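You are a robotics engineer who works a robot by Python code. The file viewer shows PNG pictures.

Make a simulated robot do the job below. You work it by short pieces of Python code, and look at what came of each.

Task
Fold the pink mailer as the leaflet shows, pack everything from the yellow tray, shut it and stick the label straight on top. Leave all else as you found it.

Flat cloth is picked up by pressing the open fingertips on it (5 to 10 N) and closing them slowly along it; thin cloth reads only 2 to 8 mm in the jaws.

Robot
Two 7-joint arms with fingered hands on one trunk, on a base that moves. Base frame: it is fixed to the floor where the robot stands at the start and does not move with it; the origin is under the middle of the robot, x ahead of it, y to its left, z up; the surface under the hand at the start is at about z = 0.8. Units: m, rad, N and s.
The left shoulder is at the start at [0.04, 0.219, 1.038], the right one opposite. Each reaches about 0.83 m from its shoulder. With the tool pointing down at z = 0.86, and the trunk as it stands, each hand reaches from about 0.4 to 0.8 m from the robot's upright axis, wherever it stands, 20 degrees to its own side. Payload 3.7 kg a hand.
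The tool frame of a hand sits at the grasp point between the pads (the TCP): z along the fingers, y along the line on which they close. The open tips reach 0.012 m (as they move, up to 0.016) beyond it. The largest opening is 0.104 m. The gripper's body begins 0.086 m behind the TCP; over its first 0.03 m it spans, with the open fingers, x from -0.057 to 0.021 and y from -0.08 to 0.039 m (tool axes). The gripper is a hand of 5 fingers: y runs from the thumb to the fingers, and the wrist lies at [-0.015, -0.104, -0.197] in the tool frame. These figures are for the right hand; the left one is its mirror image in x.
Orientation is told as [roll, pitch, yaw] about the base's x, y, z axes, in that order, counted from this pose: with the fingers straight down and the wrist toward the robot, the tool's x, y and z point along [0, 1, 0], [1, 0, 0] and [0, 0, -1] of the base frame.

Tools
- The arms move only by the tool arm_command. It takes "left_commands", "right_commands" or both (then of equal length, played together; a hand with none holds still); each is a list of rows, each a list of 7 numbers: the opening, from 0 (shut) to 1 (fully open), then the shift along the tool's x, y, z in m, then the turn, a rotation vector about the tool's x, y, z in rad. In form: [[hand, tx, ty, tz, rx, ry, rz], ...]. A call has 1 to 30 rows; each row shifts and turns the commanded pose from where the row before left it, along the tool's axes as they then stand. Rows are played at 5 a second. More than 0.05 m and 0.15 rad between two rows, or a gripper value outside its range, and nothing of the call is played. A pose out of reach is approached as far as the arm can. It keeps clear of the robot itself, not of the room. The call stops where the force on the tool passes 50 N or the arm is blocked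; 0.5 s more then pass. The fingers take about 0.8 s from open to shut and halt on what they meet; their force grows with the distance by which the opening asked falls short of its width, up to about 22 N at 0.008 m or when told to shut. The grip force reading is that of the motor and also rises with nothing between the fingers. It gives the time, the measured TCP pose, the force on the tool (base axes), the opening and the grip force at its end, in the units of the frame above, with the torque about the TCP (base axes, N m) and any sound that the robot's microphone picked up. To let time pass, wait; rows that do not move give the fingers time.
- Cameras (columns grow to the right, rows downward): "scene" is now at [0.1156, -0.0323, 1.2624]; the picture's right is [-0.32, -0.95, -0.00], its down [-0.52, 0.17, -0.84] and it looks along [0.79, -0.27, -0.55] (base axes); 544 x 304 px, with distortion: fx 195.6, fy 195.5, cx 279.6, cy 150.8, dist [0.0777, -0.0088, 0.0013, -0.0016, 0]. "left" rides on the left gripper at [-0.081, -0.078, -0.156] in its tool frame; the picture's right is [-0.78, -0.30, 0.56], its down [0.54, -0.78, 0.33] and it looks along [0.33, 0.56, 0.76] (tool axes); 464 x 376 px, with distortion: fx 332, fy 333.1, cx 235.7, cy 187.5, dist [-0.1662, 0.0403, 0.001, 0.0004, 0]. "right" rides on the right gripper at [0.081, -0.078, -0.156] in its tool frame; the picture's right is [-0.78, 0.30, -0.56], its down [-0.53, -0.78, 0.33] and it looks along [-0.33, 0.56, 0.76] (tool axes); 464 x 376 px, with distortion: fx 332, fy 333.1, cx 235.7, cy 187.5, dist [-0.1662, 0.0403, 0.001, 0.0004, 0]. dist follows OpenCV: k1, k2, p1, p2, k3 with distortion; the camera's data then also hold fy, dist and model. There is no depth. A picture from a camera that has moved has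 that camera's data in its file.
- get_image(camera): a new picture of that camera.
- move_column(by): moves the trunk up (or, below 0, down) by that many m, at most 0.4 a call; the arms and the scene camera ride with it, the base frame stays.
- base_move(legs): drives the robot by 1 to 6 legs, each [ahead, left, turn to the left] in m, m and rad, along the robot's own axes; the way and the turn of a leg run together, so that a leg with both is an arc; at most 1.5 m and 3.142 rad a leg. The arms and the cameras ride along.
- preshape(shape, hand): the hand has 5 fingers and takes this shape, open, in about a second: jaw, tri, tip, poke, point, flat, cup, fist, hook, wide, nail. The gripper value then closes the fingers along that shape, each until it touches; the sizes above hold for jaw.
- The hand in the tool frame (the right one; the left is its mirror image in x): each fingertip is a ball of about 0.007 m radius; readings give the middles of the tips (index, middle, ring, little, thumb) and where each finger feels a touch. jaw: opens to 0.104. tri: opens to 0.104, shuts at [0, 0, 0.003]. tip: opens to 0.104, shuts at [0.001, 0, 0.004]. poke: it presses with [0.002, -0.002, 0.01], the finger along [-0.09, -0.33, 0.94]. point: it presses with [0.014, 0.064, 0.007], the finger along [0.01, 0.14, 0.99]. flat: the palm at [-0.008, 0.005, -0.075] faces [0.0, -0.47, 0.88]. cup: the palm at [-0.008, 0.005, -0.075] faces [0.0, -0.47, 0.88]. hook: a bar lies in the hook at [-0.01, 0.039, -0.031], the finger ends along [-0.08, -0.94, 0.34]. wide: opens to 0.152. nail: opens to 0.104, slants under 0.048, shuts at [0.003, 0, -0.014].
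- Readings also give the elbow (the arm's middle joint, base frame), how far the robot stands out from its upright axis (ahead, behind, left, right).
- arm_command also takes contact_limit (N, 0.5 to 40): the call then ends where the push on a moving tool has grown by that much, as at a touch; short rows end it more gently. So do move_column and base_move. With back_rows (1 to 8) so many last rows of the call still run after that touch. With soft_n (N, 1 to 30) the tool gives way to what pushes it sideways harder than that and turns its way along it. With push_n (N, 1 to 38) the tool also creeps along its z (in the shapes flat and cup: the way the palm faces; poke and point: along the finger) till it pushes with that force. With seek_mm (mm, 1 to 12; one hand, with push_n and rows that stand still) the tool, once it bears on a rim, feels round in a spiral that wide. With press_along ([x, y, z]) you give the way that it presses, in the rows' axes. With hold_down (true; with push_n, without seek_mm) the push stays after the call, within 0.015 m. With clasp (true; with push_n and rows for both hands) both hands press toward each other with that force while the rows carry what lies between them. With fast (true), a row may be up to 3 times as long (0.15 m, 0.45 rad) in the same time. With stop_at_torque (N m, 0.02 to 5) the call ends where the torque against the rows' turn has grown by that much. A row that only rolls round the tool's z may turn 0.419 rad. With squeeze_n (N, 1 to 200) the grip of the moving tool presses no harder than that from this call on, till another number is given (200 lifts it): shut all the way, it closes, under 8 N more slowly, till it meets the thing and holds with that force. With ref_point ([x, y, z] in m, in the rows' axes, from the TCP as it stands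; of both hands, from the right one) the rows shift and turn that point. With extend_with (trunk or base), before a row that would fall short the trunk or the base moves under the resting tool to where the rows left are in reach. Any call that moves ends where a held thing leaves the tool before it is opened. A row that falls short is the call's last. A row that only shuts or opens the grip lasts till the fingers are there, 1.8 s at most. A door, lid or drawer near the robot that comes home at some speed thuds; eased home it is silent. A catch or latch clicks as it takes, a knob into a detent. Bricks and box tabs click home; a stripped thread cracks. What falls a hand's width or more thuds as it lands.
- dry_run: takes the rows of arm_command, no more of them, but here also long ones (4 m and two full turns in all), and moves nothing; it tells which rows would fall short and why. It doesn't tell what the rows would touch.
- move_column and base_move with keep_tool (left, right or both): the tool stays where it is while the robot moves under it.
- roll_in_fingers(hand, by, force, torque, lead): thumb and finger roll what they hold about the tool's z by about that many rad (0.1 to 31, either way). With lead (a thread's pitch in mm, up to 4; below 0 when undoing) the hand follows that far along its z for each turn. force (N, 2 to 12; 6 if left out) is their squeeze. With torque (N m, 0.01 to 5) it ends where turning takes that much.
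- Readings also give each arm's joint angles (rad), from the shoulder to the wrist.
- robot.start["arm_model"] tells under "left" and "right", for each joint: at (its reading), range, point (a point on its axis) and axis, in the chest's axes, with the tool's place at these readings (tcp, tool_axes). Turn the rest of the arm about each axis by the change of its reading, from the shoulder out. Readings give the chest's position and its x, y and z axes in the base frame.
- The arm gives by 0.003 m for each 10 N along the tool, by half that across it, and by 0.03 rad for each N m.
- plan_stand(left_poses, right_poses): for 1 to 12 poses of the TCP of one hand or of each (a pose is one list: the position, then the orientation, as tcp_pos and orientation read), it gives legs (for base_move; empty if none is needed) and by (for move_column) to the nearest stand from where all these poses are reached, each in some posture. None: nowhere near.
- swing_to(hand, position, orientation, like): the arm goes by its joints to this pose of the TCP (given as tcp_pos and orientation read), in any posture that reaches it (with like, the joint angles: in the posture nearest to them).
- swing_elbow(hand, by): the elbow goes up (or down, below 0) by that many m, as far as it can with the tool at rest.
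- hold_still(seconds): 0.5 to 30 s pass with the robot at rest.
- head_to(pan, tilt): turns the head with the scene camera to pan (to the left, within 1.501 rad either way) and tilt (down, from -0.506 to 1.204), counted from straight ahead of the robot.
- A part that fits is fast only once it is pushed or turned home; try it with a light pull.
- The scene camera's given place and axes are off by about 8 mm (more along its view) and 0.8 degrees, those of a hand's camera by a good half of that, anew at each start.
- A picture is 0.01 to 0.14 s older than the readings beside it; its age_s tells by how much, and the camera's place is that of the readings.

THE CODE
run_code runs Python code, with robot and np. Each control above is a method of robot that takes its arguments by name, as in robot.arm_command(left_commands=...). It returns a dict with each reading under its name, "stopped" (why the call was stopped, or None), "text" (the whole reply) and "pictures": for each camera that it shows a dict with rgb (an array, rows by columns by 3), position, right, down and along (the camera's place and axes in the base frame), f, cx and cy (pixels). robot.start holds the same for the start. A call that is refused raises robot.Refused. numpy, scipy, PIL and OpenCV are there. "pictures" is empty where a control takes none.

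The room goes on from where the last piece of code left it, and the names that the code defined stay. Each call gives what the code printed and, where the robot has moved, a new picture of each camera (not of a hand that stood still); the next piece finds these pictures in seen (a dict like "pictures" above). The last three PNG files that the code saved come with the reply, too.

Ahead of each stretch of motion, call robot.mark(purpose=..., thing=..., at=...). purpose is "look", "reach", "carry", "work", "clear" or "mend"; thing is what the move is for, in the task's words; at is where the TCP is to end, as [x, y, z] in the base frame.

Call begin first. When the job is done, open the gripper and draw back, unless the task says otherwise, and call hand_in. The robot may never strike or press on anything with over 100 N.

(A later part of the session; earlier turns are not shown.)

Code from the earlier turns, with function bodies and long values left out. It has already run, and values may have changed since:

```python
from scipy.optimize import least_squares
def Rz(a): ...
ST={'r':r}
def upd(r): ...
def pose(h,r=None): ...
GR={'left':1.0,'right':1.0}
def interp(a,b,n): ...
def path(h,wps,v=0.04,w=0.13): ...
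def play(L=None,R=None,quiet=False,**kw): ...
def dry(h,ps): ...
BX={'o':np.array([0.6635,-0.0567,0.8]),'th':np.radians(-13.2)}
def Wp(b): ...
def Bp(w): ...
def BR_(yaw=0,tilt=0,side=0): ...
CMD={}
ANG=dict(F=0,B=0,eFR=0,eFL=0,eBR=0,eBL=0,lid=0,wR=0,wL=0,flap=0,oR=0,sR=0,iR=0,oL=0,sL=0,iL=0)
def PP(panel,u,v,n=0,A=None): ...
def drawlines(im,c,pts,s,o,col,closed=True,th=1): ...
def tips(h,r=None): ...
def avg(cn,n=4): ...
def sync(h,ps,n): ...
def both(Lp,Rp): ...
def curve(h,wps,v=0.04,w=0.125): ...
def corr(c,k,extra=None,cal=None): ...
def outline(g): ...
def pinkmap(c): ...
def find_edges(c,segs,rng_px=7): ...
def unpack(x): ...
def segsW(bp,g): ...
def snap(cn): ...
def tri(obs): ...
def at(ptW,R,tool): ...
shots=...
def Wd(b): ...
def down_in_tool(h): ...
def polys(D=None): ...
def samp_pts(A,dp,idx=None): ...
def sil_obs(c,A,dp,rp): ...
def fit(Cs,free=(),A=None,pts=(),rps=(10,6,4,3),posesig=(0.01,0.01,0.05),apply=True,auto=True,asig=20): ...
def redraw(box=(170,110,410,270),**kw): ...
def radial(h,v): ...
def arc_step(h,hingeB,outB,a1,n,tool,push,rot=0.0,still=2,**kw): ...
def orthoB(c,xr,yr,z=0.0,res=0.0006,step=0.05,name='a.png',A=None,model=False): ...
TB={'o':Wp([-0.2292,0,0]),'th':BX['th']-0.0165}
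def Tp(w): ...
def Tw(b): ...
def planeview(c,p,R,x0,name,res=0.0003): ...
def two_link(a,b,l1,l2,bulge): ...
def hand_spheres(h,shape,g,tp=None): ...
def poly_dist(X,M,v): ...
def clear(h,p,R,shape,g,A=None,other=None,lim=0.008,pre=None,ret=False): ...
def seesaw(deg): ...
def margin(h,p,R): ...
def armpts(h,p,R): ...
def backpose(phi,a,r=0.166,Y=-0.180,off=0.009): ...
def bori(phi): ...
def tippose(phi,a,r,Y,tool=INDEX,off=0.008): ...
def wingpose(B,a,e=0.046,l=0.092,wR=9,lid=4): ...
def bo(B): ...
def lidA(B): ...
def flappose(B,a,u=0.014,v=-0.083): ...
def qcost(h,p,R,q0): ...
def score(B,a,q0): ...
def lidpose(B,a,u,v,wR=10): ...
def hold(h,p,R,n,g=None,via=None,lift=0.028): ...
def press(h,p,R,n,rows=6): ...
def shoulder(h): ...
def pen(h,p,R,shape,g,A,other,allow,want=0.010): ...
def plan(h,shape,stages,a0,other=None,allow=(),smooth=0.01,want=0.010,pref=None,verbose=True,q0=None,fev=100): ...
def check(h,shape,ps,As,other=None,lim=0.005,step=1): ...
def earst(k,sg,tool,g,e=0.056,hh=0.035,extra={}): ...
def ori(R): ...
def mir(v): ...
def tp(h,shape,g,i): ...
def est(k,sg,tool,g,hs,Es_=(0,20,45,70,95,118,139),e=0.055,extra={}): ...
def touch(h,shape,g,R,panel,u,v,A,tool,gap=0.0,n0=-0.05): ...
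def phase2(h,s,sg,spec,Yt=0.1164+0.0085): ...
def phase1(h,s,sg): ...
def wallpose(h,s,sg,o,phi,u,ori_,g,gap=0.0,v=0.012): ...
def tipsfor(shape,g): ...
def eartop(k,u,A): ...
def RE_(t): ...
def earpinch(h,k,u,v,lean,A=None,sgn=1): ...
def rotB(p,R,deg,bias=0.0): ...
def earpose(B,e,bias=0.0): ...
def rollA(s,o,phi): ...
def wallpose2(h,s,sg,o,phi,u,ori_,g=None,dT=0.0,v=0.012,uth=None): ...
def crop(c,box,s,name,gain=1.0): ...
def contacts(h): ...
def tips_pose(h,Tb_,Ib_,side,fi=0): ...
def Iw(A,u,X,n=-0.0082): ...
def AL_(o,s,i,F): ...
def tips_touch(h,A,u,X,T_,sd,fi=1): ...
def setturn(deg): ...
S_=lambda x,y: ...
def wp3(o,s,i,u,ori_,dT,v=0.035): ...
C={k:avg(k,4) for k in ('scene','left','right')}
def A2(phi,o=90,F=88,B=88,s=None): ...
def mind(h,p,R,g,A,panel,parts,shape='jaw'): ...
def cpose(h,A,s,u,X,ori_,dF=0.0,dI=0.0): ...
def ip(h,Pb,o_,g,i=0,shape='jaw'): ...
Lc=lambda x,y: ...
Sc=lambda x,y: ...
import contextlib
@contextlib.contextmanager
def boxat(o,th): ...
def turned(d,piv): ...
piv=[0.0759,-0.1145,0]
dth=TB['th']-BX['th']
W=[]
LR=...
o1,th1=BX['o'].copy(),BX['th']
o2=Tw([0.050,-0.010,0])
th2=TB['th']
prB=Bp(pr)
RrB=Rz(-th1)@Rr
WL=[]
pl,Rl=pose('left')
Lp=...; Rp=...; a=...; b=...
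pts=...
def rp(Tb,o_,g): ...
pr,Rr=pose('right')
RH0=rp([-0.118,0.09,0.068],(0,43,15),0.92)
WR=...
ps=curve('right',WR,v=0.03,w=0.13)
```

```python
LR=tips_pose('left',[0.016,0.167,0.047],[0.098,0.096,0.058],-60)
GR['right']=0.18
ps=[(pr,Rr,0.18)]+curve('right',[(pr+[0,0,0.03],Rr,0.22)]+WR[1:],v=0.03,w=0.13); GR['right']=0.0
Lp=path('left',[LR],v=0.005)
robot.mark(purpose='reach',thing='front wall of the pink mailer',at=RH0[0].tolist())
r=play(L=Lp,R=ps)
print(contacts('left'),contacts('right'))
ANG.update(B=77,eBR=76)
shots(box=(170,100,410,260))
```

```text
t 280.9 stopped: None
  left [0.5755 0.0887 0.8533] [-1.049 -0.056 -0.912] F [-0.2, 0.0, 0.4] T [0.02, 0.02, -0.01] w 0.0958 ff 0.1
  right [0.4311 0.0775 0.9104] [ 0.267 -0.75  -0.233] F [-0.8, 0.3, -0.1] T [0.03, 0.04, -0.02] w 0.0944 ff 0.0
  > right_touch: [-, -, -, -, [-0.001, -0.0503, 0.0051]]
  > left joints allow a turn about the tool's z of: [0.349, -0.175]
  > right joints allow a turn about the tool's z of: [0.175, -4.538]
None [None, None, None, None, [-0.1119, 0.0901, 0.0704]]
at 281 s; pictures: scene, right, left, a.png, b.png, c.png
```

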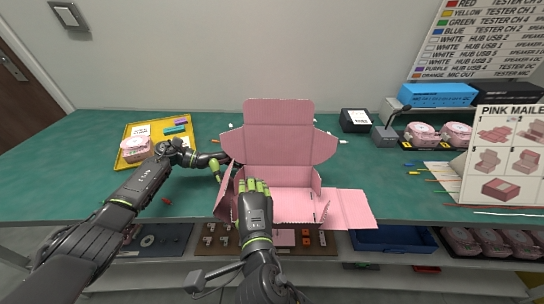

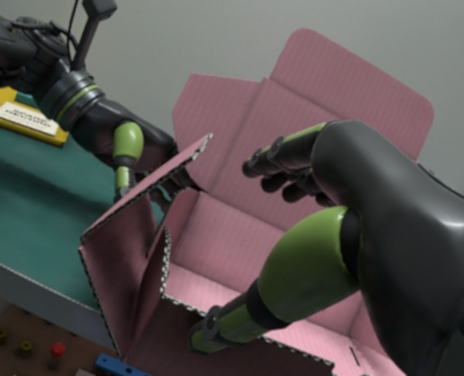

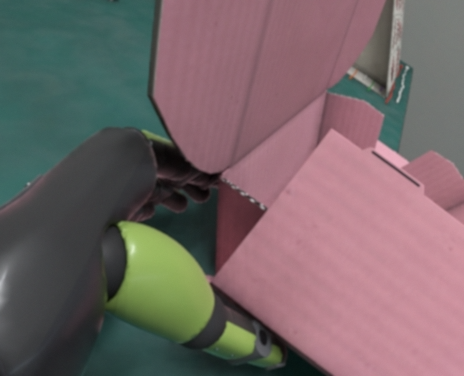

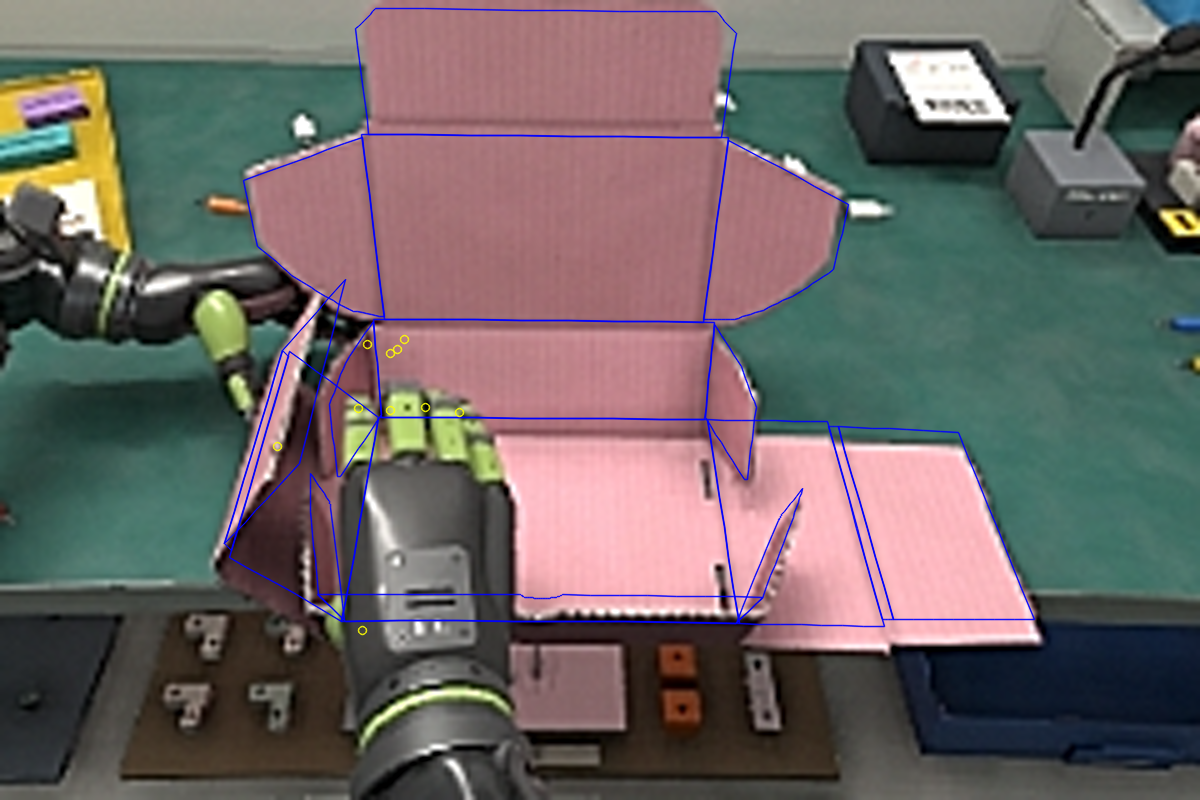

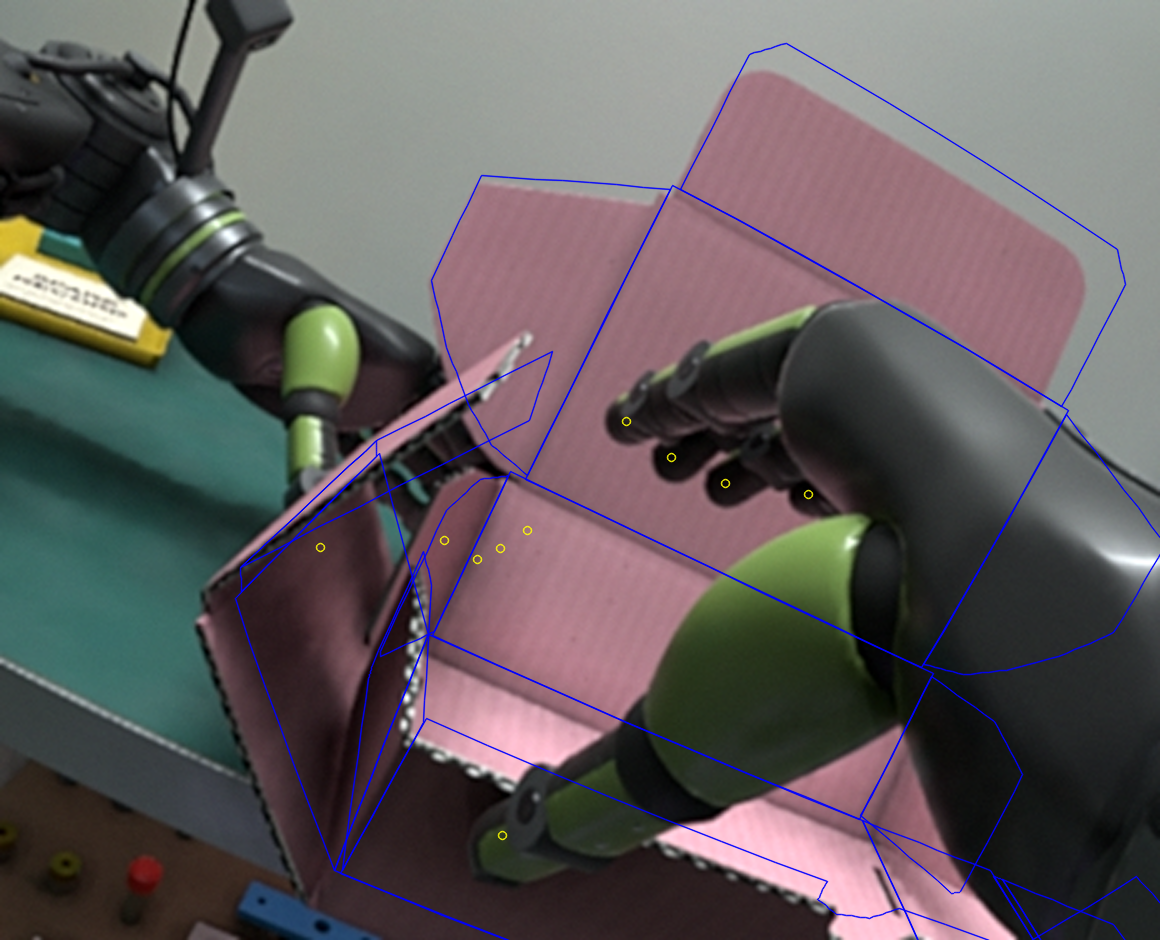

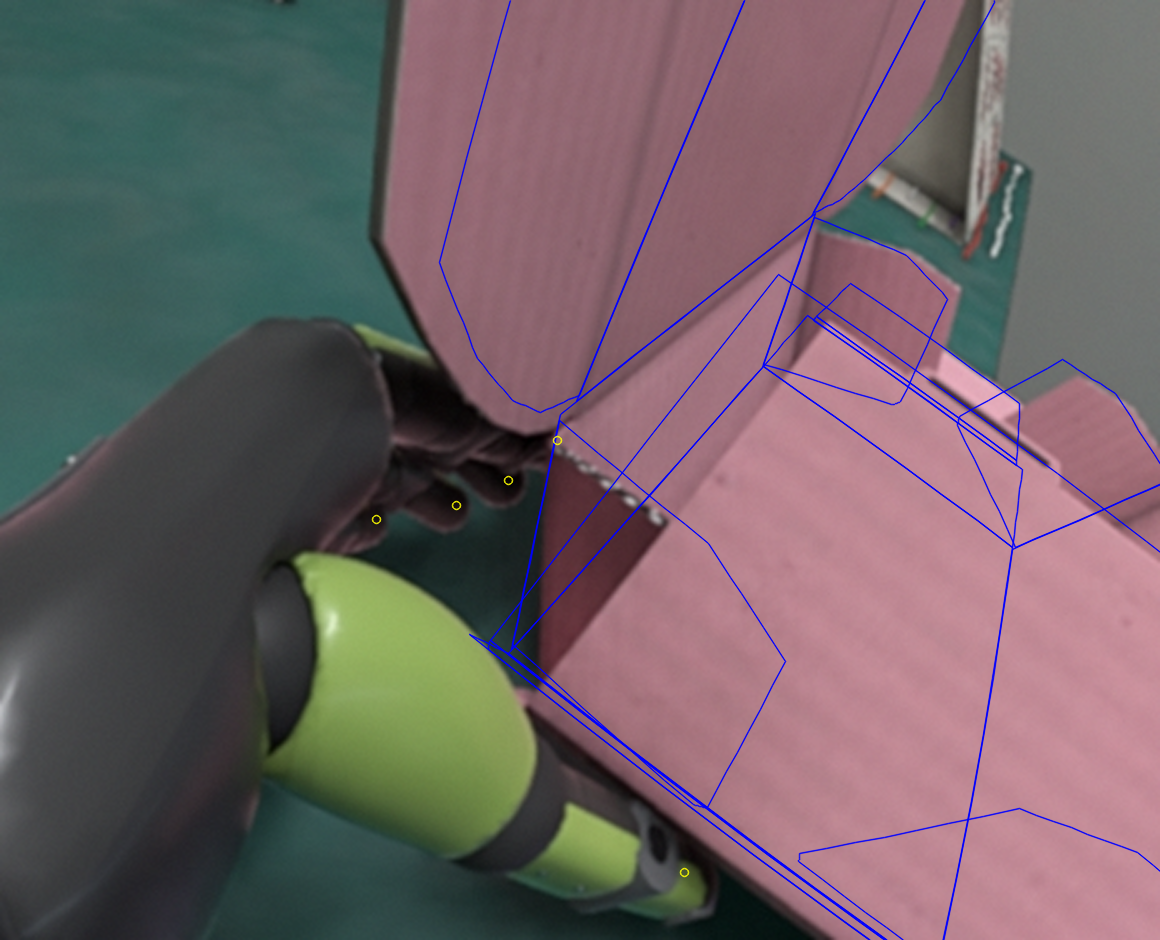

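```python
BX['o']=Wp([0,0.003,0])
LK=tips_pose('left',[0.010,0.165,0.047],[0.0825,0.094,0.058],-60)
RH=rp([-0.0825,0.088,0.067],(0,43,15),0.92)
pl,Rl=pose('left'); pr,Rr=pose('right')
Lp=interp((pl,Rl,GR['left']),LK,8); Rp=interp((pr,Rr,0.92),RH,8)
robot.mark(purpose='work',thing='front and back walls of the pink mailer',at=RH[0].tolist())
r=play(L=Lp,R=Rp,contact_limit=10)
print(contacts('left'),contacts('right')); print(Rz(-BX['th'])@np.array(r['left_force']),Rz(-BX['th'])@np.array(r['right_force']))
ANG.update(B=90,F=90,eBL=86,eFL=86)
shots(box=(170,100,410,260))
```

```text
t 283.0 stopped: None
  left [0.5679 0.0921 0.8529] [-1.048 -0.066 -0.97 ] F [3.0, -1.0, -0.1] T [-0.02, -0.03, 0.03] w 0.0891 ff 0.0
  right [0.4649 0.0701 0.9096] [ 0.266 -0.744 -0.239] F [-5.6, 1.2, 0.3] T [0.0, 0.18, 0.02] w 0.0911 ff 0.0
  > left_touch: [[-0.0067, 0.0389, 0.0088], -, -, -, [-0.0036, -0.0321, 0.0078]]
  > right_touch: [-, -, -, -, [0.0, -0.0514, 0.0065]]
  > left joints allow a turn about the tool's z of: [0.349, -0.175]
  > right joints allow a turn about the tool's z of: [0.175, -4.538]
[[0.0724, 0.099, 0.0549], None, None, None, [0.0215, 0.1482, 0.0481]] [None, None, None, None, [-0.0776, 0.0894, 0.0683]]
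[ 3.1508 -0.269  -0.1   ] [-5.7253 -0.146   0.3   ]
at 283 s; pictures: scene, right, left, a.png, b.png, c.png
```

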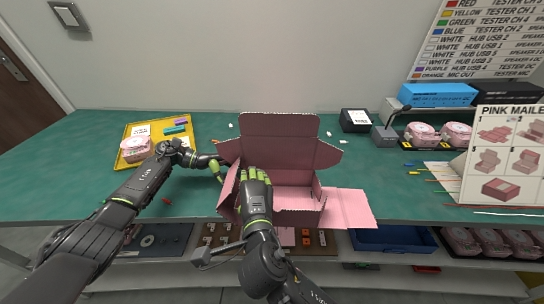

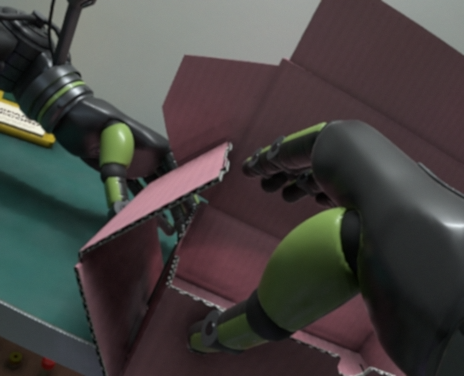

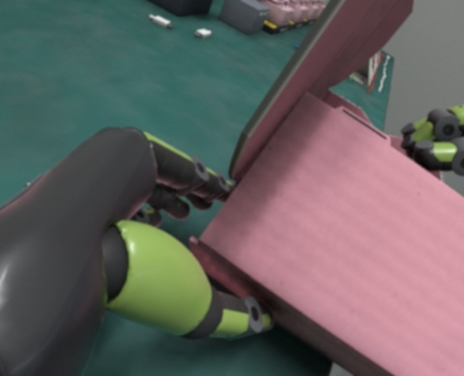

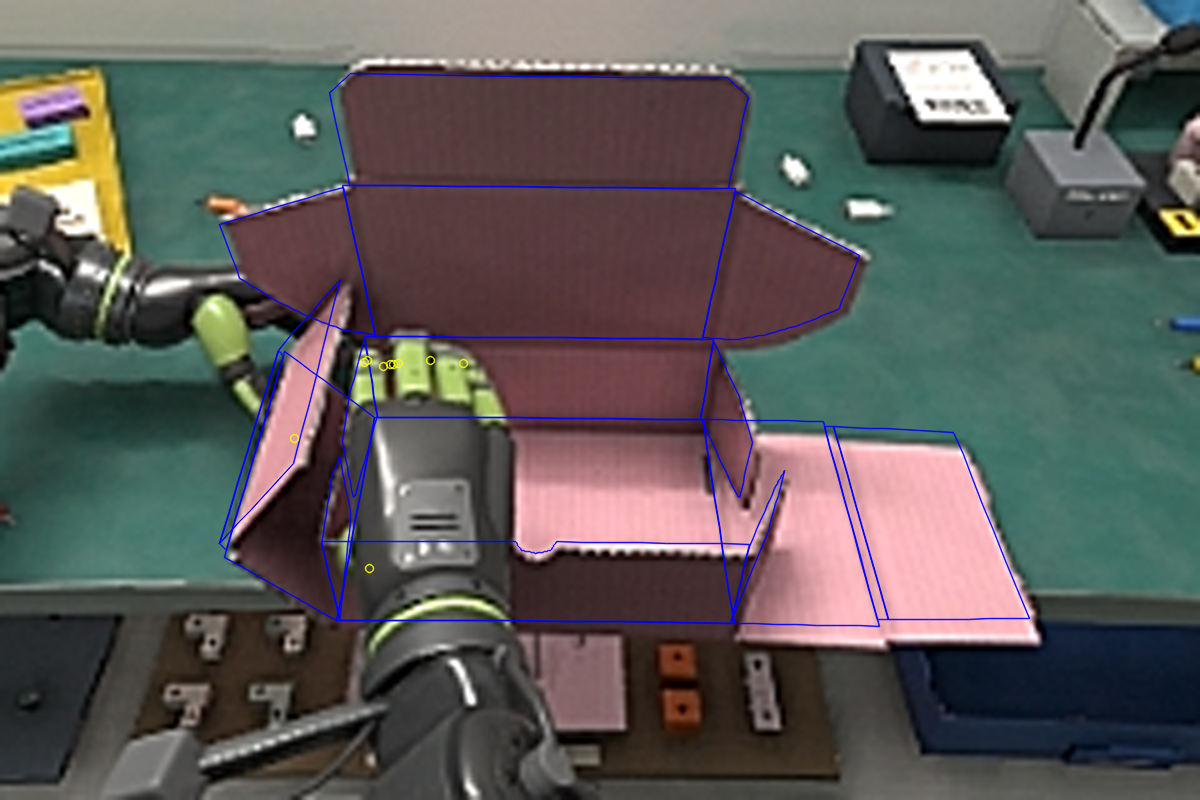

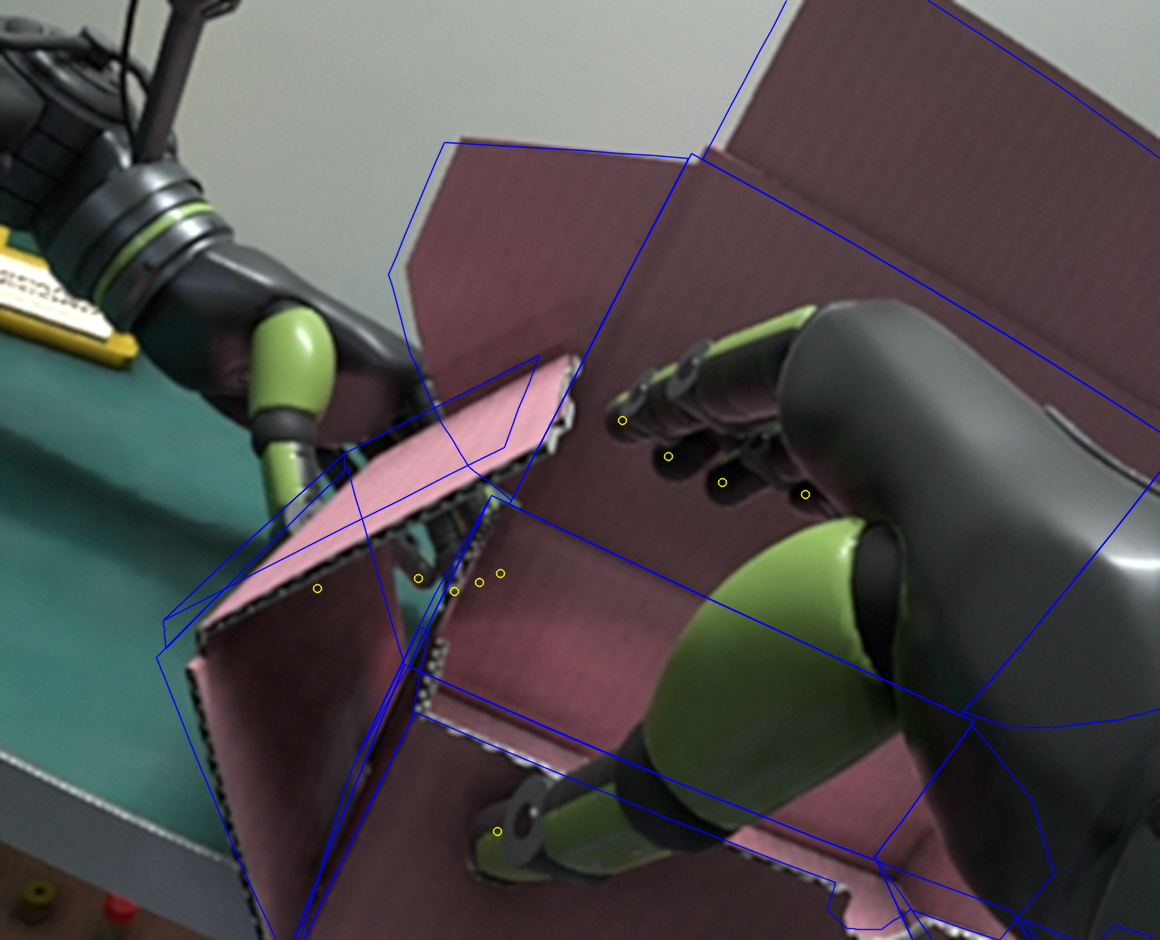

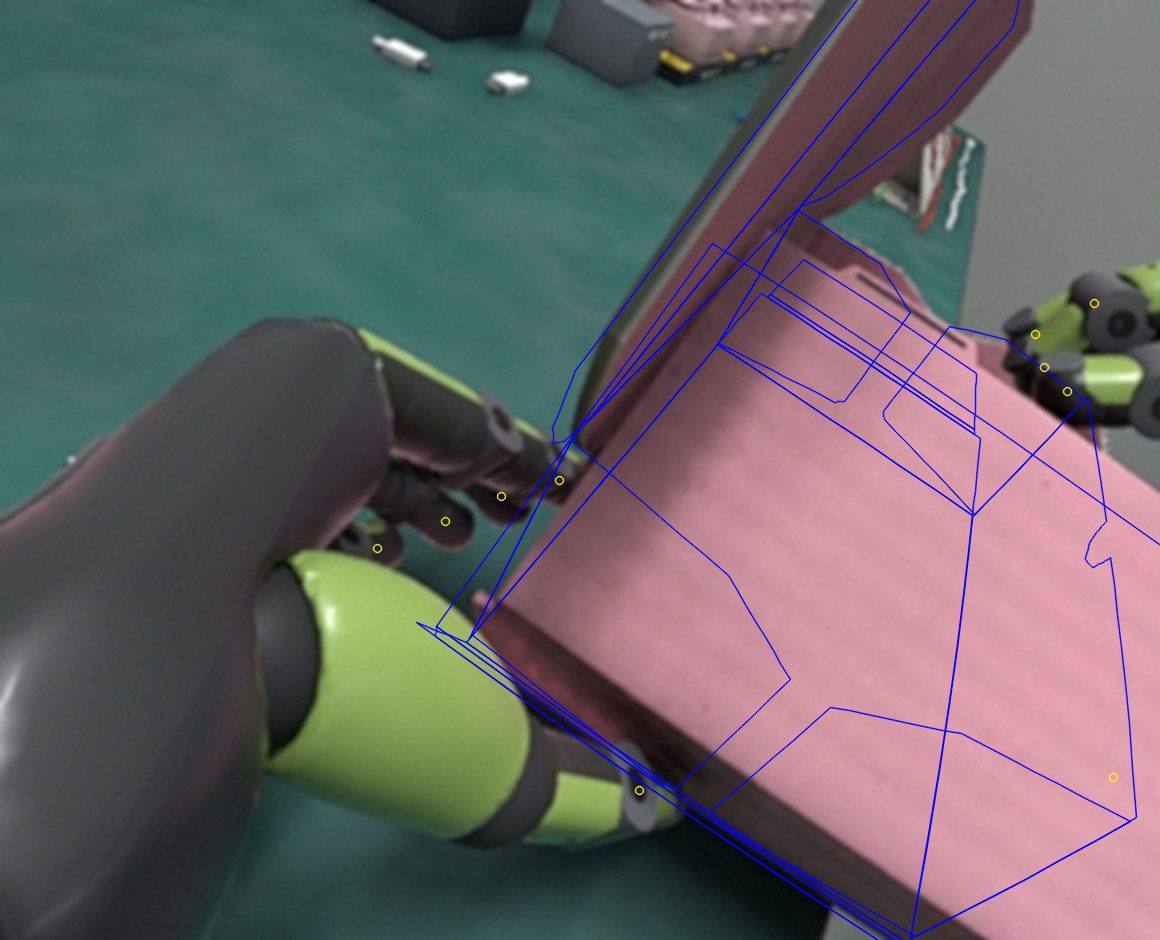

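```python
print(Bp(tips('left')).round(4)); print(Bp(tips('right')).round(4)); print(ST['r']['left_fingertips'] if 'left_fingertips' in ST['r'] else '')
r=upd(robot.hold_still(seconds=0.5)) if False else None
S2=lambda x,y:(170+x/5,100+y/5)
crop(C['scene'],(200,130,390,240),8,'a.png',1.2); crop(C['right'],(40,100,300,376),4,'b.png',1.3)
```

```text
[[0.077  0.0982 0.0548]
 [0.088  0.1028 0.0427]
 [0.0972 0.1101 0.0301]
 [0.1064 0.1258 0.0241]
 [0.0216 0.1544 0.0454]]
[[-0.0021  0.0943  0.1432]
 [-0.0002  0.0779  0.1395]
 [ 0.0017  0.06    0.1393]
 [-0.0092  0.0408  0.1489]
 [-0.0839  0.0889  0.0687]]
[[-0.0051, 0.0429, 0.0069], [0.011, 0.0472, 0.0037], [0.0278, 0.0483, 0.0], [0.0417, 0.0442, -0.0126], [0.0008, -0.0363, 0.0049]]
at 283 s; pictures: a.png, b.png
```

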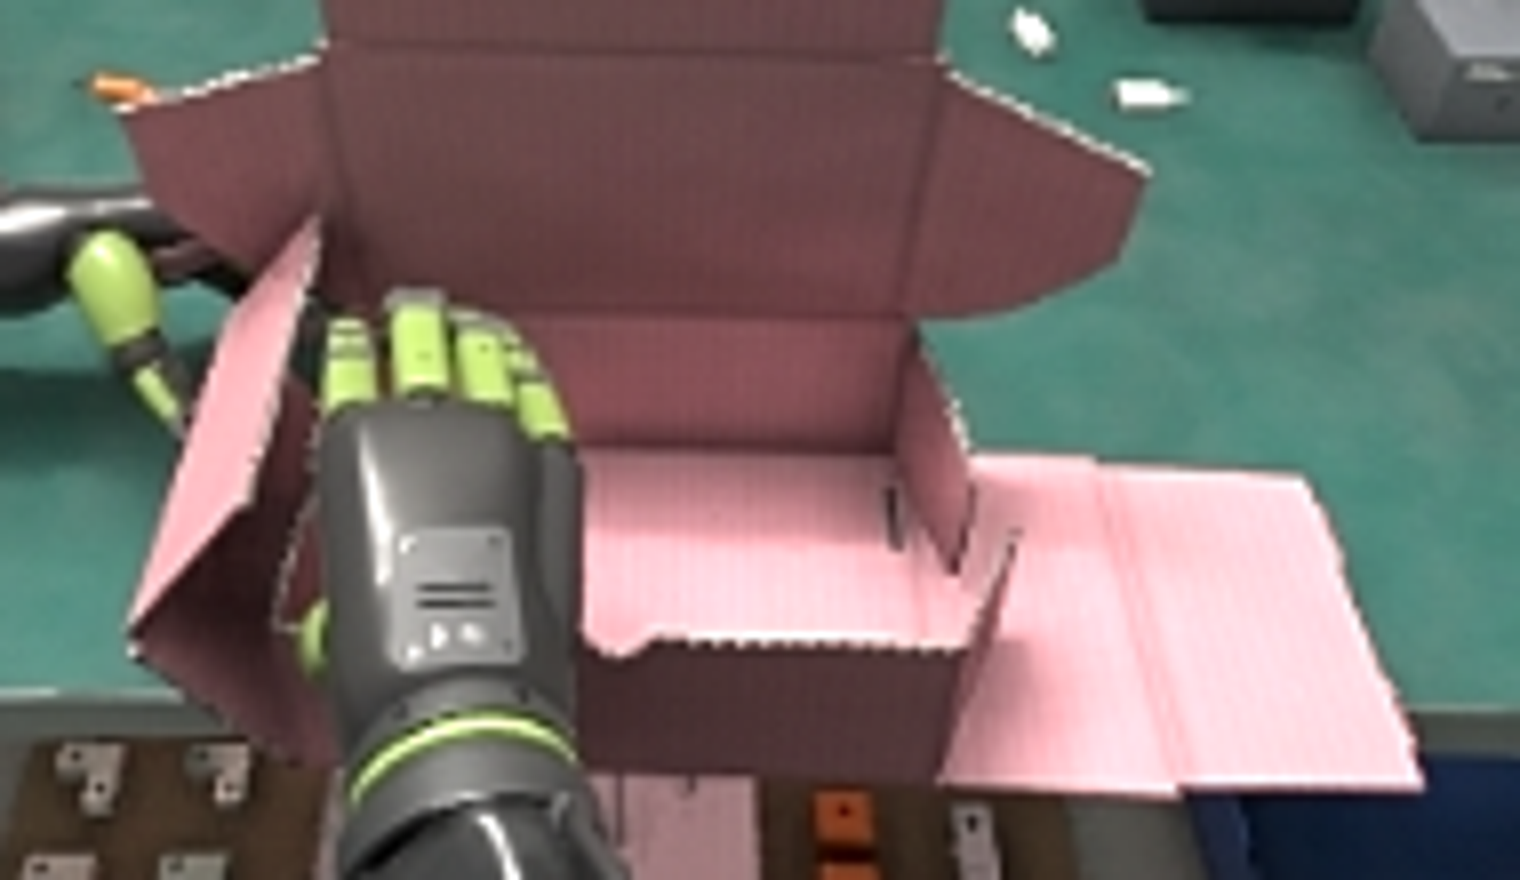

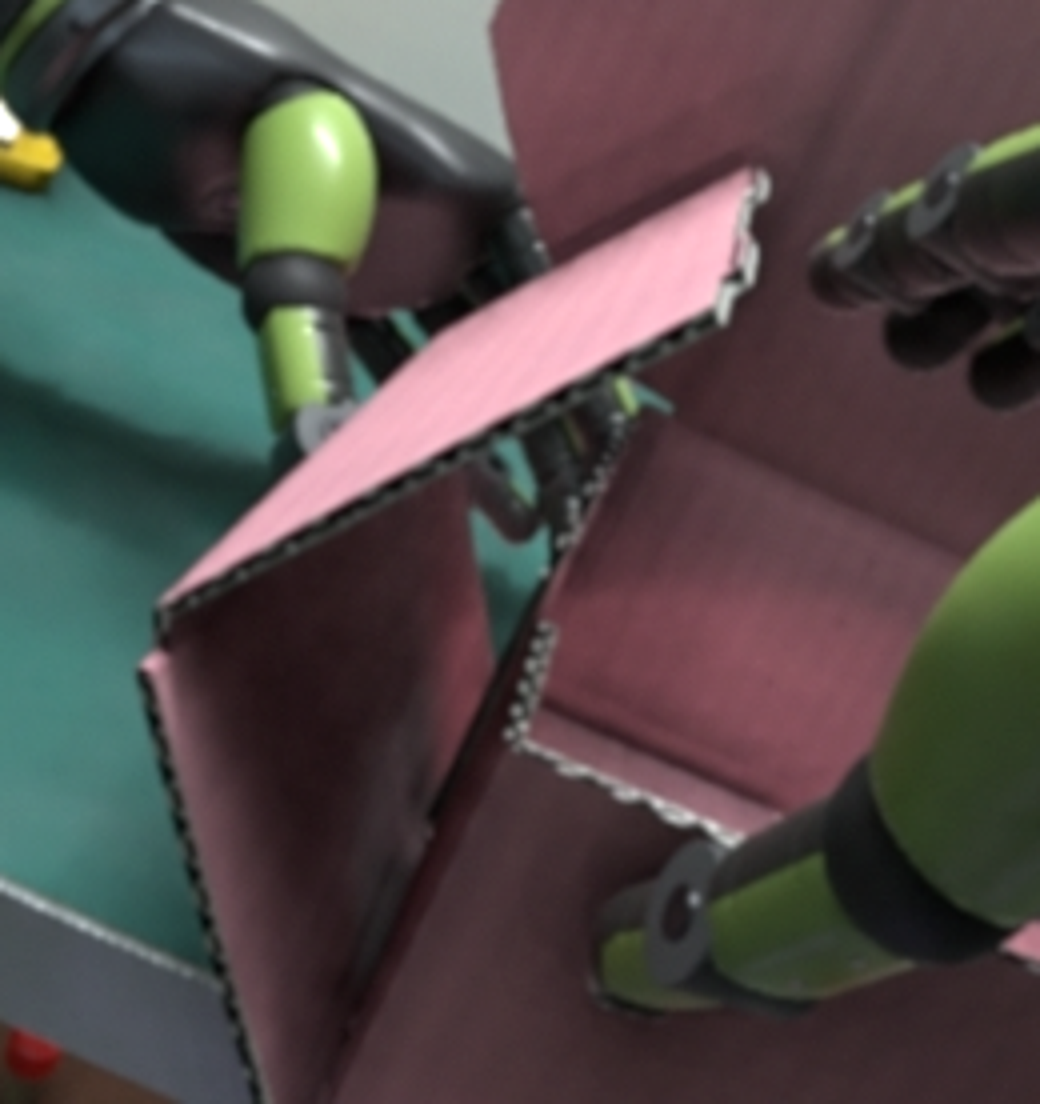

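```python
S3=lambda x,y:(200+x/8,130+y/8); R3=lambda x,y:(40+x/4,100+y/4)
pts=[(C['scene'],'F',(0,0.1145),S3(945,778)),(C['scene'],'B',(0,-0.1145),S3(895,452)),(C['scene'],'F',(0.0813,0.1145),S3(965,650)),(C['scene'],'B',(0.0813,-0.1145),S3(917,322)),(C['scene'],'oR',(0.0834,-0.0759),S3(1175,797)),(C['scene'],'oR',(0.0834,0.0759),S3(1095,460)),(C['scene'],'oL',(0.0834,0.0759),S3(132,655)),
(C['right'],'F',(0.0813,-0.1145),R3(515,740)),(C['right'],'oL',(0.0834,0.0759),R3(145,668)),(C['right'],'iL',(0.082,0.0685),R3(720,318)),(C['right'],'iL',(0.082,-0.0685),R3(762,175)),(C['left'],'oL',(0.0834,-0.0759),Lc(478,597))]
fit(list(C.values()),['oL','iL','F','B'],pts=pts,auto=False)
print(contacts('left'),contacts('right'),np.degrees(BX['th']-TB['th']),Tp(BX['o']))
print(Bp(tips('left')).round(4)); print(Bp(tips('right')).round(4))
```

```text
n [] rms 2.18 shift(box axes) [-0.0093 -0.0039] turn -1.73 {'oL': (np.float64(57.3), np.float64(0.2)), 'iL': (np.float64(54.2), np.float64(0.3)), 'F': (np.float64(94.2), np.float64(1.0)), 'B': (np.float64(89.9), np.float64(1.0))}
[[0.0785, 0.1054, 0.0549], None, None, None, [0.0262, 0.1529, 0.0481]] [None, None, None, None, [-0.0711, 0.0912, 0.0683]] -1.8648254045223551 [ 0.0412 -0.0075  0.    ]
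[[0.0832 0.1046 0.0548]
 [0.0941 0.1096 0.0427]
 [0.103  0.1172 0.0301]
 [0.1118 0.1332 0.0241]
 [0.0261 0.1591 0.0454]]
[[ 0.0042  0.0984  0.1432]
 [ 0.0066  0.082   0.1395]
 [ 0.009   0.0642  0.1393]
 [-0.0013  0.0447  0.1489]
 [-0.0774  0.0904  0.0687]]
at 283 s; pictures: none, as the robot has not moved
```

```python
def lpiv(Ib,Ty,Tz,g=0.88,sd=-60):
    L=np.linalg.norm(tp('left','jaw',g,0)-tp('left','jaw',g,4)); Ib=np.array(Ib)
    Tx=Ib[0]-np.sqrt(L**2-(Ty-Ib[1])**2-(Tz-Ib[2])**2); w=tips_pose('left',[Tx,Ty,Tz],Ib,sd); return (w[0],w[1],g)
Ib=[0.0817,0.101,0.056]
WL=[lpiv(Ib,0.163,0.047),lpiv(Ib,0.150,0.049),lpiv(Ib,0.137,0.052),lpiv(Ib,0.1245,0.055)]
for w,o in zip(WL,(55,64,77,90)): print(ori(w[1]).round(0),Bp(w[0]+w[1]@tp('left','jaw',0.88,4)).round(3),margin('left',w[0],w[1]),clear('left',w[0],w[1],'jaw',w[2],A={'oL':o},lim=0.004))
Tcmd=Bp(RH[0]+RH[1]@tp('right','jaw',0.92,4)); print(Tcmd,ori(RH[1]))
RH2=rp(Tcmd,(2,46.5,15),1.0); T5=Bp(np.array([RH2[0]+RH2[1]@tp('right','jaw',1.0,i) for i in range(4)])); print(T5.round(3),np.hypot(T5[:,1]-0.1164,T5[:,2]).round(3),margin('right',RH2[0],RH2[1]))
for o in(60,65,70,75,80,85,90): print(o,Bp(PP('iL',0.082,0,0,{'oL':o})).round(3),clear('right',RH2[0],RH2[1],'jaw',1.0,A={'oL':o},lim=0.012))
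```

```text
[-34.   2. -60.] [-0.005  0.163  0.047] 0.68 index3/B- -2, middle3/B- 3, thumb3/oL- 3
[-25.   1. -60.] [-0.013  0.15   0.049] 0.86 index3/B- -2, thumb3/oL- 1, middle3/B- 1, middle3/eBL+ 3, index3/eBL+ 3, index2/B- 3, index2/eBL- 3
[-18.  -0. -60.] [-0.019  0.137  0.052] 1.00 index3/B- -2, middle3/B- 0, thumb3/oL- 0, index1/oL- 1, middle3/eBL+ 1, index2/oL- 2, index2/eBL- 2, index2/B- 2, middle3/eBL- 2, index2/oL+ 2, index3/eBL+ 2, index3/eBL- 3, middle2/oL+ 4
[-11.  -2. -60.] [-0.022  0.125  0.055] 0.87 index3/B- -2, thumb3/eFL- -2, middle3/B- -1, middle3/eBL+ -0, thumb3/oL- -0, middle3/oL+ -0, middle3/eBL- -0, index2/B- 1, index2/eBL- 1, index2/oL- 1, index2/oL+ 1, index3/eBL+ 1, middle3/oL- 1, index3/eBL- 2, index3/oL+ 2, ring3/oL- 3, middle2/oL- 3, ring3/B- 3, ring3/eBL- 3, middle2/B- 4, middle2/eBL- 4
[-0.0759  0.0896  0.067 ] [ 1.7316 43.     15.    ]
[[0.005 0.099 0.154]
 [0.01  0.083 0.15 ]
 [0.011 0.065 0.151]
 [0.002 0.046 0.161]] [0.155 0.154 0.159 0.176] 0.43
60 [-0.     0.109  0.144] thumb3/F- -3, index3/iL+ 6, thumb2/F- 9
65 [0.    0.096 0.143] thumb3/F- -3, index3/iL- 3, middle3/iL+ 8, index2/iL- 9, thumb2/F- 9
70 [-0.     0.084  0.14 ] thumb3/F- -3, middle3/iL- 2, middle2/iL- 9, thumb2/F- 9, index3/iL- 12
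75 [0.    0.072 0.137] thumb3/F- -3, ring3/iL- 7, middle3/iL- 9, thumb2/F- 9
80 [0.    0.06  0.133] thumb3/F- -3, thumb2/F- 9, ring3/iL- 11
85 [-0.     0.049  0.127] thumb3/F- -3, thumb2/F- 9
90 [0.    0.038 0.121] thumb3/F- -3, thumb2/F- 9
at 283 s; pictures: none, as the robot has not moved
```

```python
Ib=[0.0817,0.099,0.054]
WL=[lpiv(Ib,0.163,0.048,0.885,-62),lpiv(Ib,0.152,0.054,0.885,-63),lpiv(Ib,0.139,0.061,0.885,-64),lpiv(Ib,0.1248,0.066,0.885,-65)]
for w,o in zip(WL,(55,65,78,90)): print(ori(w[1]).round(0),Bp(w[0]+w[1]@tp('left','jaw',0.885,4)).round(3),margin('left',w[0],w[1]),clear('left',w[0],w[1],'jaw',w[2],A={'oL':o},lim=0.005))
print(ori(pose('left')[1]),Bp(LK[0]+LK[1]@tp('left','jaw',LK[2],0)),LK[2])
```

```text
[-35.   1. -62.] [-0.004  0.163  0.048] 0.63 index3/B- -2, middle3/B- 2, thumb3/oL- 3
[-28.  -3. -63.] [-0.011  0.152  0.054] 0.77 index3/B- -2, middle3/B- 0, thumb3/oL- 2, middle3/eBL+ 4, index2/B- 5, index2/eBL+ 5
[-20.  -6. -64.] [-0.018  0.139  0.061] 0.91 index3/B- -2, middle3/B- -1, middle3/eBL+ 1, thumb3/oL- 1, ring3/B- 2, ring3/eBL- 2, middle3/eBL- 3, ring3/oL+ 3, index2/B- 3, index2/eBL+ 4, middle2/oL+ 4, index3/eBL+ 4, index2/eBL- 4, middle2/B- 4, middle2/eBL- 4, index1/oL- 4, middle3/oL+ 5
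[-12.  -9. -65.] [-0.022  0.125  0.066] 0.94 middle3/B- -3, index3/B- -2, ring3/oL- -2, ring3/B- -2, ring3/eBL- -2, thumb3/eFL- -1, middle3/eBL+ -1, middle3/oL+ -1, middle3/oL- -1, middle3/eBL- -0, thumb3/oL- 0, middle2/oL- 1, middle2/B- 2, middle2/eBL- 2, index2/B- 2, index2/eBL+ 2, index2/oL- 2, index2/eBL- 2, index2/oL+ 2, index3/eBL+ 3, index3/oL+ 3
[-40.2902   3.7815 -60.046 ] [0.0888 0.1006 0.058 ] 0.8354655669737265
at 283 s; pictures: none, as the robot has not moved
```

```python
Ib=[0.0820,0.099,0.055]; gL=0.87
WL=[lpiv(Ib,0.161,0.047,gL,-60),lpiv(Ib,0.150,0.051,gL,-61),lpiv(Ib,0.138,0.055,gL,-62),lpiv(Ib,0.1265,0.058,gL,-62)]
a=(LK[0],LK[1],gL); Lp=interp(a,WL[0],3)
for w0,w1 in zip(WL[:-1],WL[1:]): Lp+=interp(w0,w1,3)
Rp=interp(RH,RH2,3)
CMD['left']=(LK[0],LK[1]); CMD['right']=(RH[0],RH[1])
robot.mark(purpose='work',thing='left side wall of the pink mailer',at=WL[-1][0].tolist())
r=play(L=Lp[:3],R=Rp)
def fb(): 
    r=ST['r']; print('FL',(Rz(-BX['th'])@np.array(r['left_force'])).round(1),'FR',(Rz(-BX['th'])@np.array(r['right_force'])).round(1)); print(' cL',contacts('left'),'\n cR',contacts('right'))
fb(); print(Bp(tips('left')).round(4))
```

```text
off left [0.0037 0.001  0.0015] 0.01
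t 284.3 stopped: None
  left [0.5567 0.0913 0.8533] [-1.042 -0.039 -0.856] F [5.8, -1.0, 2.5] T [-0.08, -0.03, 0.08] w 0.0908 ff 0.0
  right [0.4645 0.0688 0.9139] [ 0.259 -0.801 -0.232] F [-4.2, 0.3, -0.2] T [-0.04, 0.15, 0.02] w 0.0919 ff 0.1
  > left_touch: [[-0.0075, 0.0437, 0.0082], -, -, -, [-0.0025, -0.0339, 0.0081]]
  > right_touch: [-, -, -, -, [-0.002, -0.055, 0.0046]]
  > left joints allow a turn about the tool's z of: [0.698, 0.0]
  > right joints allow a turn about the tool's z of: [0.175, -4.363]
FL [5.9 0.6 2.5] FR [-4.1 -0.8 -0.2]
 cL [[0.0757, 0.1018, 0.0554], None, None, None, [0.0128, 0.147, 0.0481]] 
 cR [None, None, None, None, [-0.0722, 0.0871, 0.069]]
[[0.0809 0.1017 0.0554]
 [0.0864 0.1105 0.0419]
 [0.0942 0.1194 0.0293]
 [0.1009 0.1364 0.0235]
 [0.0128 0.1515 0.0455]]
at 284 s; pictures: scene, right, left
```

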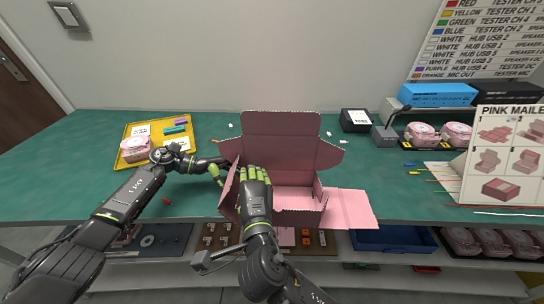

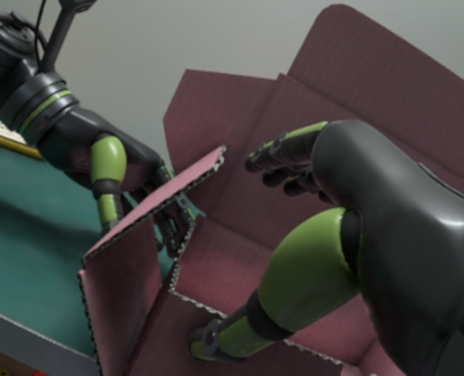

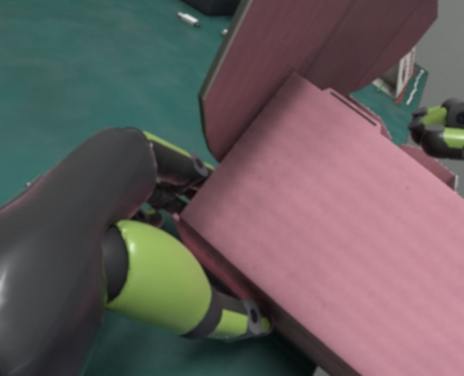

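```python
r=ST['r']; print(r['right_fingertips']); print(tipsfor('jaw',1.0)); print(Bp(tips('right')).round(4)); print(r['left_fingertips']); print(tipsfor('jaw',0.87)); print(r['text'])
T5=Bp(tips('right')); print(np.hypot(T5[:,1]-0.1164,T5[:,2]).round(3))
```

```text
[[0.0061, 0.0587, 0.0031], [-0.0114, 0.059, 0.0038], [-0.0287, 0.0597, 0.0003], [-0.0431, 0.0574, -0.0191], [0.0, -0.0591, 0.0021]]
[[ 0.006   0.059   0.0035]
 [-0.011   0.059   0.0045]
 [-0.0275  0.06    0.    ]
 [-0.0425  0.061  -0.019 ]
 [ 0.     -0.06    0.0025]]
[[ 0.0041  0.0972  0.1531]
 [ 0.0086  0.0806  0.1498]
 [ 0.0105  0.063   0.1495]
 [-0.0013  0.0437  0.1584]
 [-0.0772  0.0882  0.0681]]
[[-0.0059, 0.0481, 0.0058], [0.011, 0.0472, 0.0037], [0.0278, 0.0483, 0.0], [0.0417, 0.0442, -0.0126], [0.0016, -0.0365, 0.0061]]
[[ 0.006   0.0522  0.0035]
 [-0.011   0.0522  0.0045]
 [-0.0275  0.0532  0.    ]
 [-0.0425  0.0542 -0.0181]
 [ 0.     -0.0532  0.0025]]
t: 284.3
left_tcp_pos: [0.5567, 0.0913, 0.8533]
left_orientation: [-1.042, -0.039, -0.856]
left_force: [5.8, -1.0, 2.5]
left_torque: [-0.08, -0.03, 0.08]
left_grip_width: 0.0908
left_finger_force: 0.0
left_shape: jaw
left_fingertips: [[-0.0059, 0.0481, 0.0058], [0.011, 0.0472, 0.0037], [0.0278, 0.0483, 0.0], [0.0417, 0.0442, -0.0126], [0.0016, -0.0365, 0.0061]]
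left_touch: [[-0.0075, 0.0437, 0.0082], -, -, -, [-0.0025, -0.0339, 0.0081]]
left_joint angles: [0.74, 0.562, -0.565, 1.126, -1.222, 1.332, 2.934]
left_elbow: [0.3456, 0.3919, 0.9302]
right_tcp_pos: [0.4645, 0.0688, 0.9139]
right_orientation: [0.259, -0.801, -0.232]
right_force: [-4.2, 0.3, -0.2]
right_torque: [-0.04, 0.15, 0.02]
right_grip_width: 0.0919
right_finger_force: 0.1
right_shape: jaw
right_fingertips: [[0.0061, 0.0587, 0.0031], [-0.0114, 0.059, 0.0038], [-0.0287, 0.0597, 0.0003], [-0.0431, 0.0574, -0.0191], [0.0, -0.0591, 0.0021]]
right_touch: [-, -, -, -, [-0.002, -0.055, 0.0046]]
right_joint angles: [0.211, 0.002, -1.045, 2.089, -0.88, -1.155, 1.005]
right_elbow: [0.0936, -0.1489, 0.8164]
left joints allow a turn about the tool's z of: [0.698, 0.0]
right joints allow a turn about the tool's z of: [0.175, -4.363]
trunk travel left (down, up): [-0.363, 0.109]
robot x, y, heading: [0.0266, 0.0752, -0.227]
stands out: [0.599, 0.367, 0.455, 0.281]
chest position: [0.03, 0.0773, 1.1244]
chest axes: [[0.9738, -0.2273, -0.0014], [0.2273, 0.9738, -0.0014], [0.0017, 0.001, 1.0]]
head pan, tilt: [-0.002, 0.721]
[0.154 0.154 0.159 0.174 0.074]
at 284 s; pictures: none, as the robot has not moved
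```

```python
def two_pts(It,Tt,Ib,Ty,Tz,side):
    It,Tt,Ib=map(np.array,(It,Tt,Ib)); L=np.linalg.norm(It-Tt)
    Tb=np.array([Ib[0]-np.sqrt(L**2-(Ty-Ib[1])**2-(Tz-Ib[2])**2),Ty,Tz]); d=Ib-Tb
    s=least_squares(lambda a:BR_(a[0],a[1],side)@(It-Tt)-(Wp(Ib)-Wp(Tb)),[np.degrees(np.arctan2(d[1],d[0])),0]); R=BR_(*s.x,side)
    return at(Wp(Ib),R,It),R
LT=np.array(ST['r']['left_fingertips']); c0=WL[0]
IbC=Bp(c0[0]+c0[1]@LT[0]); TbC=Bp(c0[0]+c0[1]@LT[4]); print(IbC,TbC)
WL2=[two_pts(LT[0],LT[4],IbC,Ty,Tz,sd)+(gL,) for Ty,Tz,sd in((0.141,0.048,-61),(0.132,0.052,-62),(0.1235,0.056,-62))]
print([ori(w[1]).round(0) for w in WL2])
Lp=[];a=c0
for w in WL2: Lp+=interp(a,w,3); a=w
CMD['left']=(c0[0],c0[1])
r=play(L=Lp); fb(); print(Bp(tips('left')).round(4))
ANG.update(oL=88,eFL=90,eBL=90)
shots(box=(170,100,410,260))
```

```text
[0.0775 0.0997 0.0536] [0.0095 0.1497 0.0443]
[array([-27.,  -1., -61.]), array([-20.,  -3., -62.]), array([-14.,  -6., -62.])]
  off left [ 0.0061  0.0029 -0.0009] 0.01
t 288.6 stopped: None
  left [0.5463 0.0821 0.8574] [-1.081  0.098 -0.512] F [10.2, 2.9, -1.7] T [-0.03, -0.08, -0.25] w 0.0908 ff 0.1
  > left_touch: [[-0.0061, 0.0381, 0.0086], -, -, -, [-0.0013, -0.0382, 0.0124]]
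  > right_touch: [-, -, -, -, [-0.0029, -0.058, 0.0035]]
  > left joints allow a turn about the tool's z of: [1.571, 0.0]
FL [ 9.1  5.5 -1.7] FR [-9.8 -4.8  1.8]
 cL [[0.0723, 0.104, 0.0531], None, None, None, [-0.0022, 0.1215, 0.0546]] 
 cR [None, None, None, None, [-0.0764, 0.0855, 0.0677]]
[[0.0767 0.1049 0.0542]
 [0.0828 0.1141 0.0395]
 [0.0854 0.125  0.0263]
 [0.0851 0.1433 0.0204]
 [0.0012 0.1285 0.0542]]
at 289 s; pictures: scene, left, a.png, b.png, c.png
```

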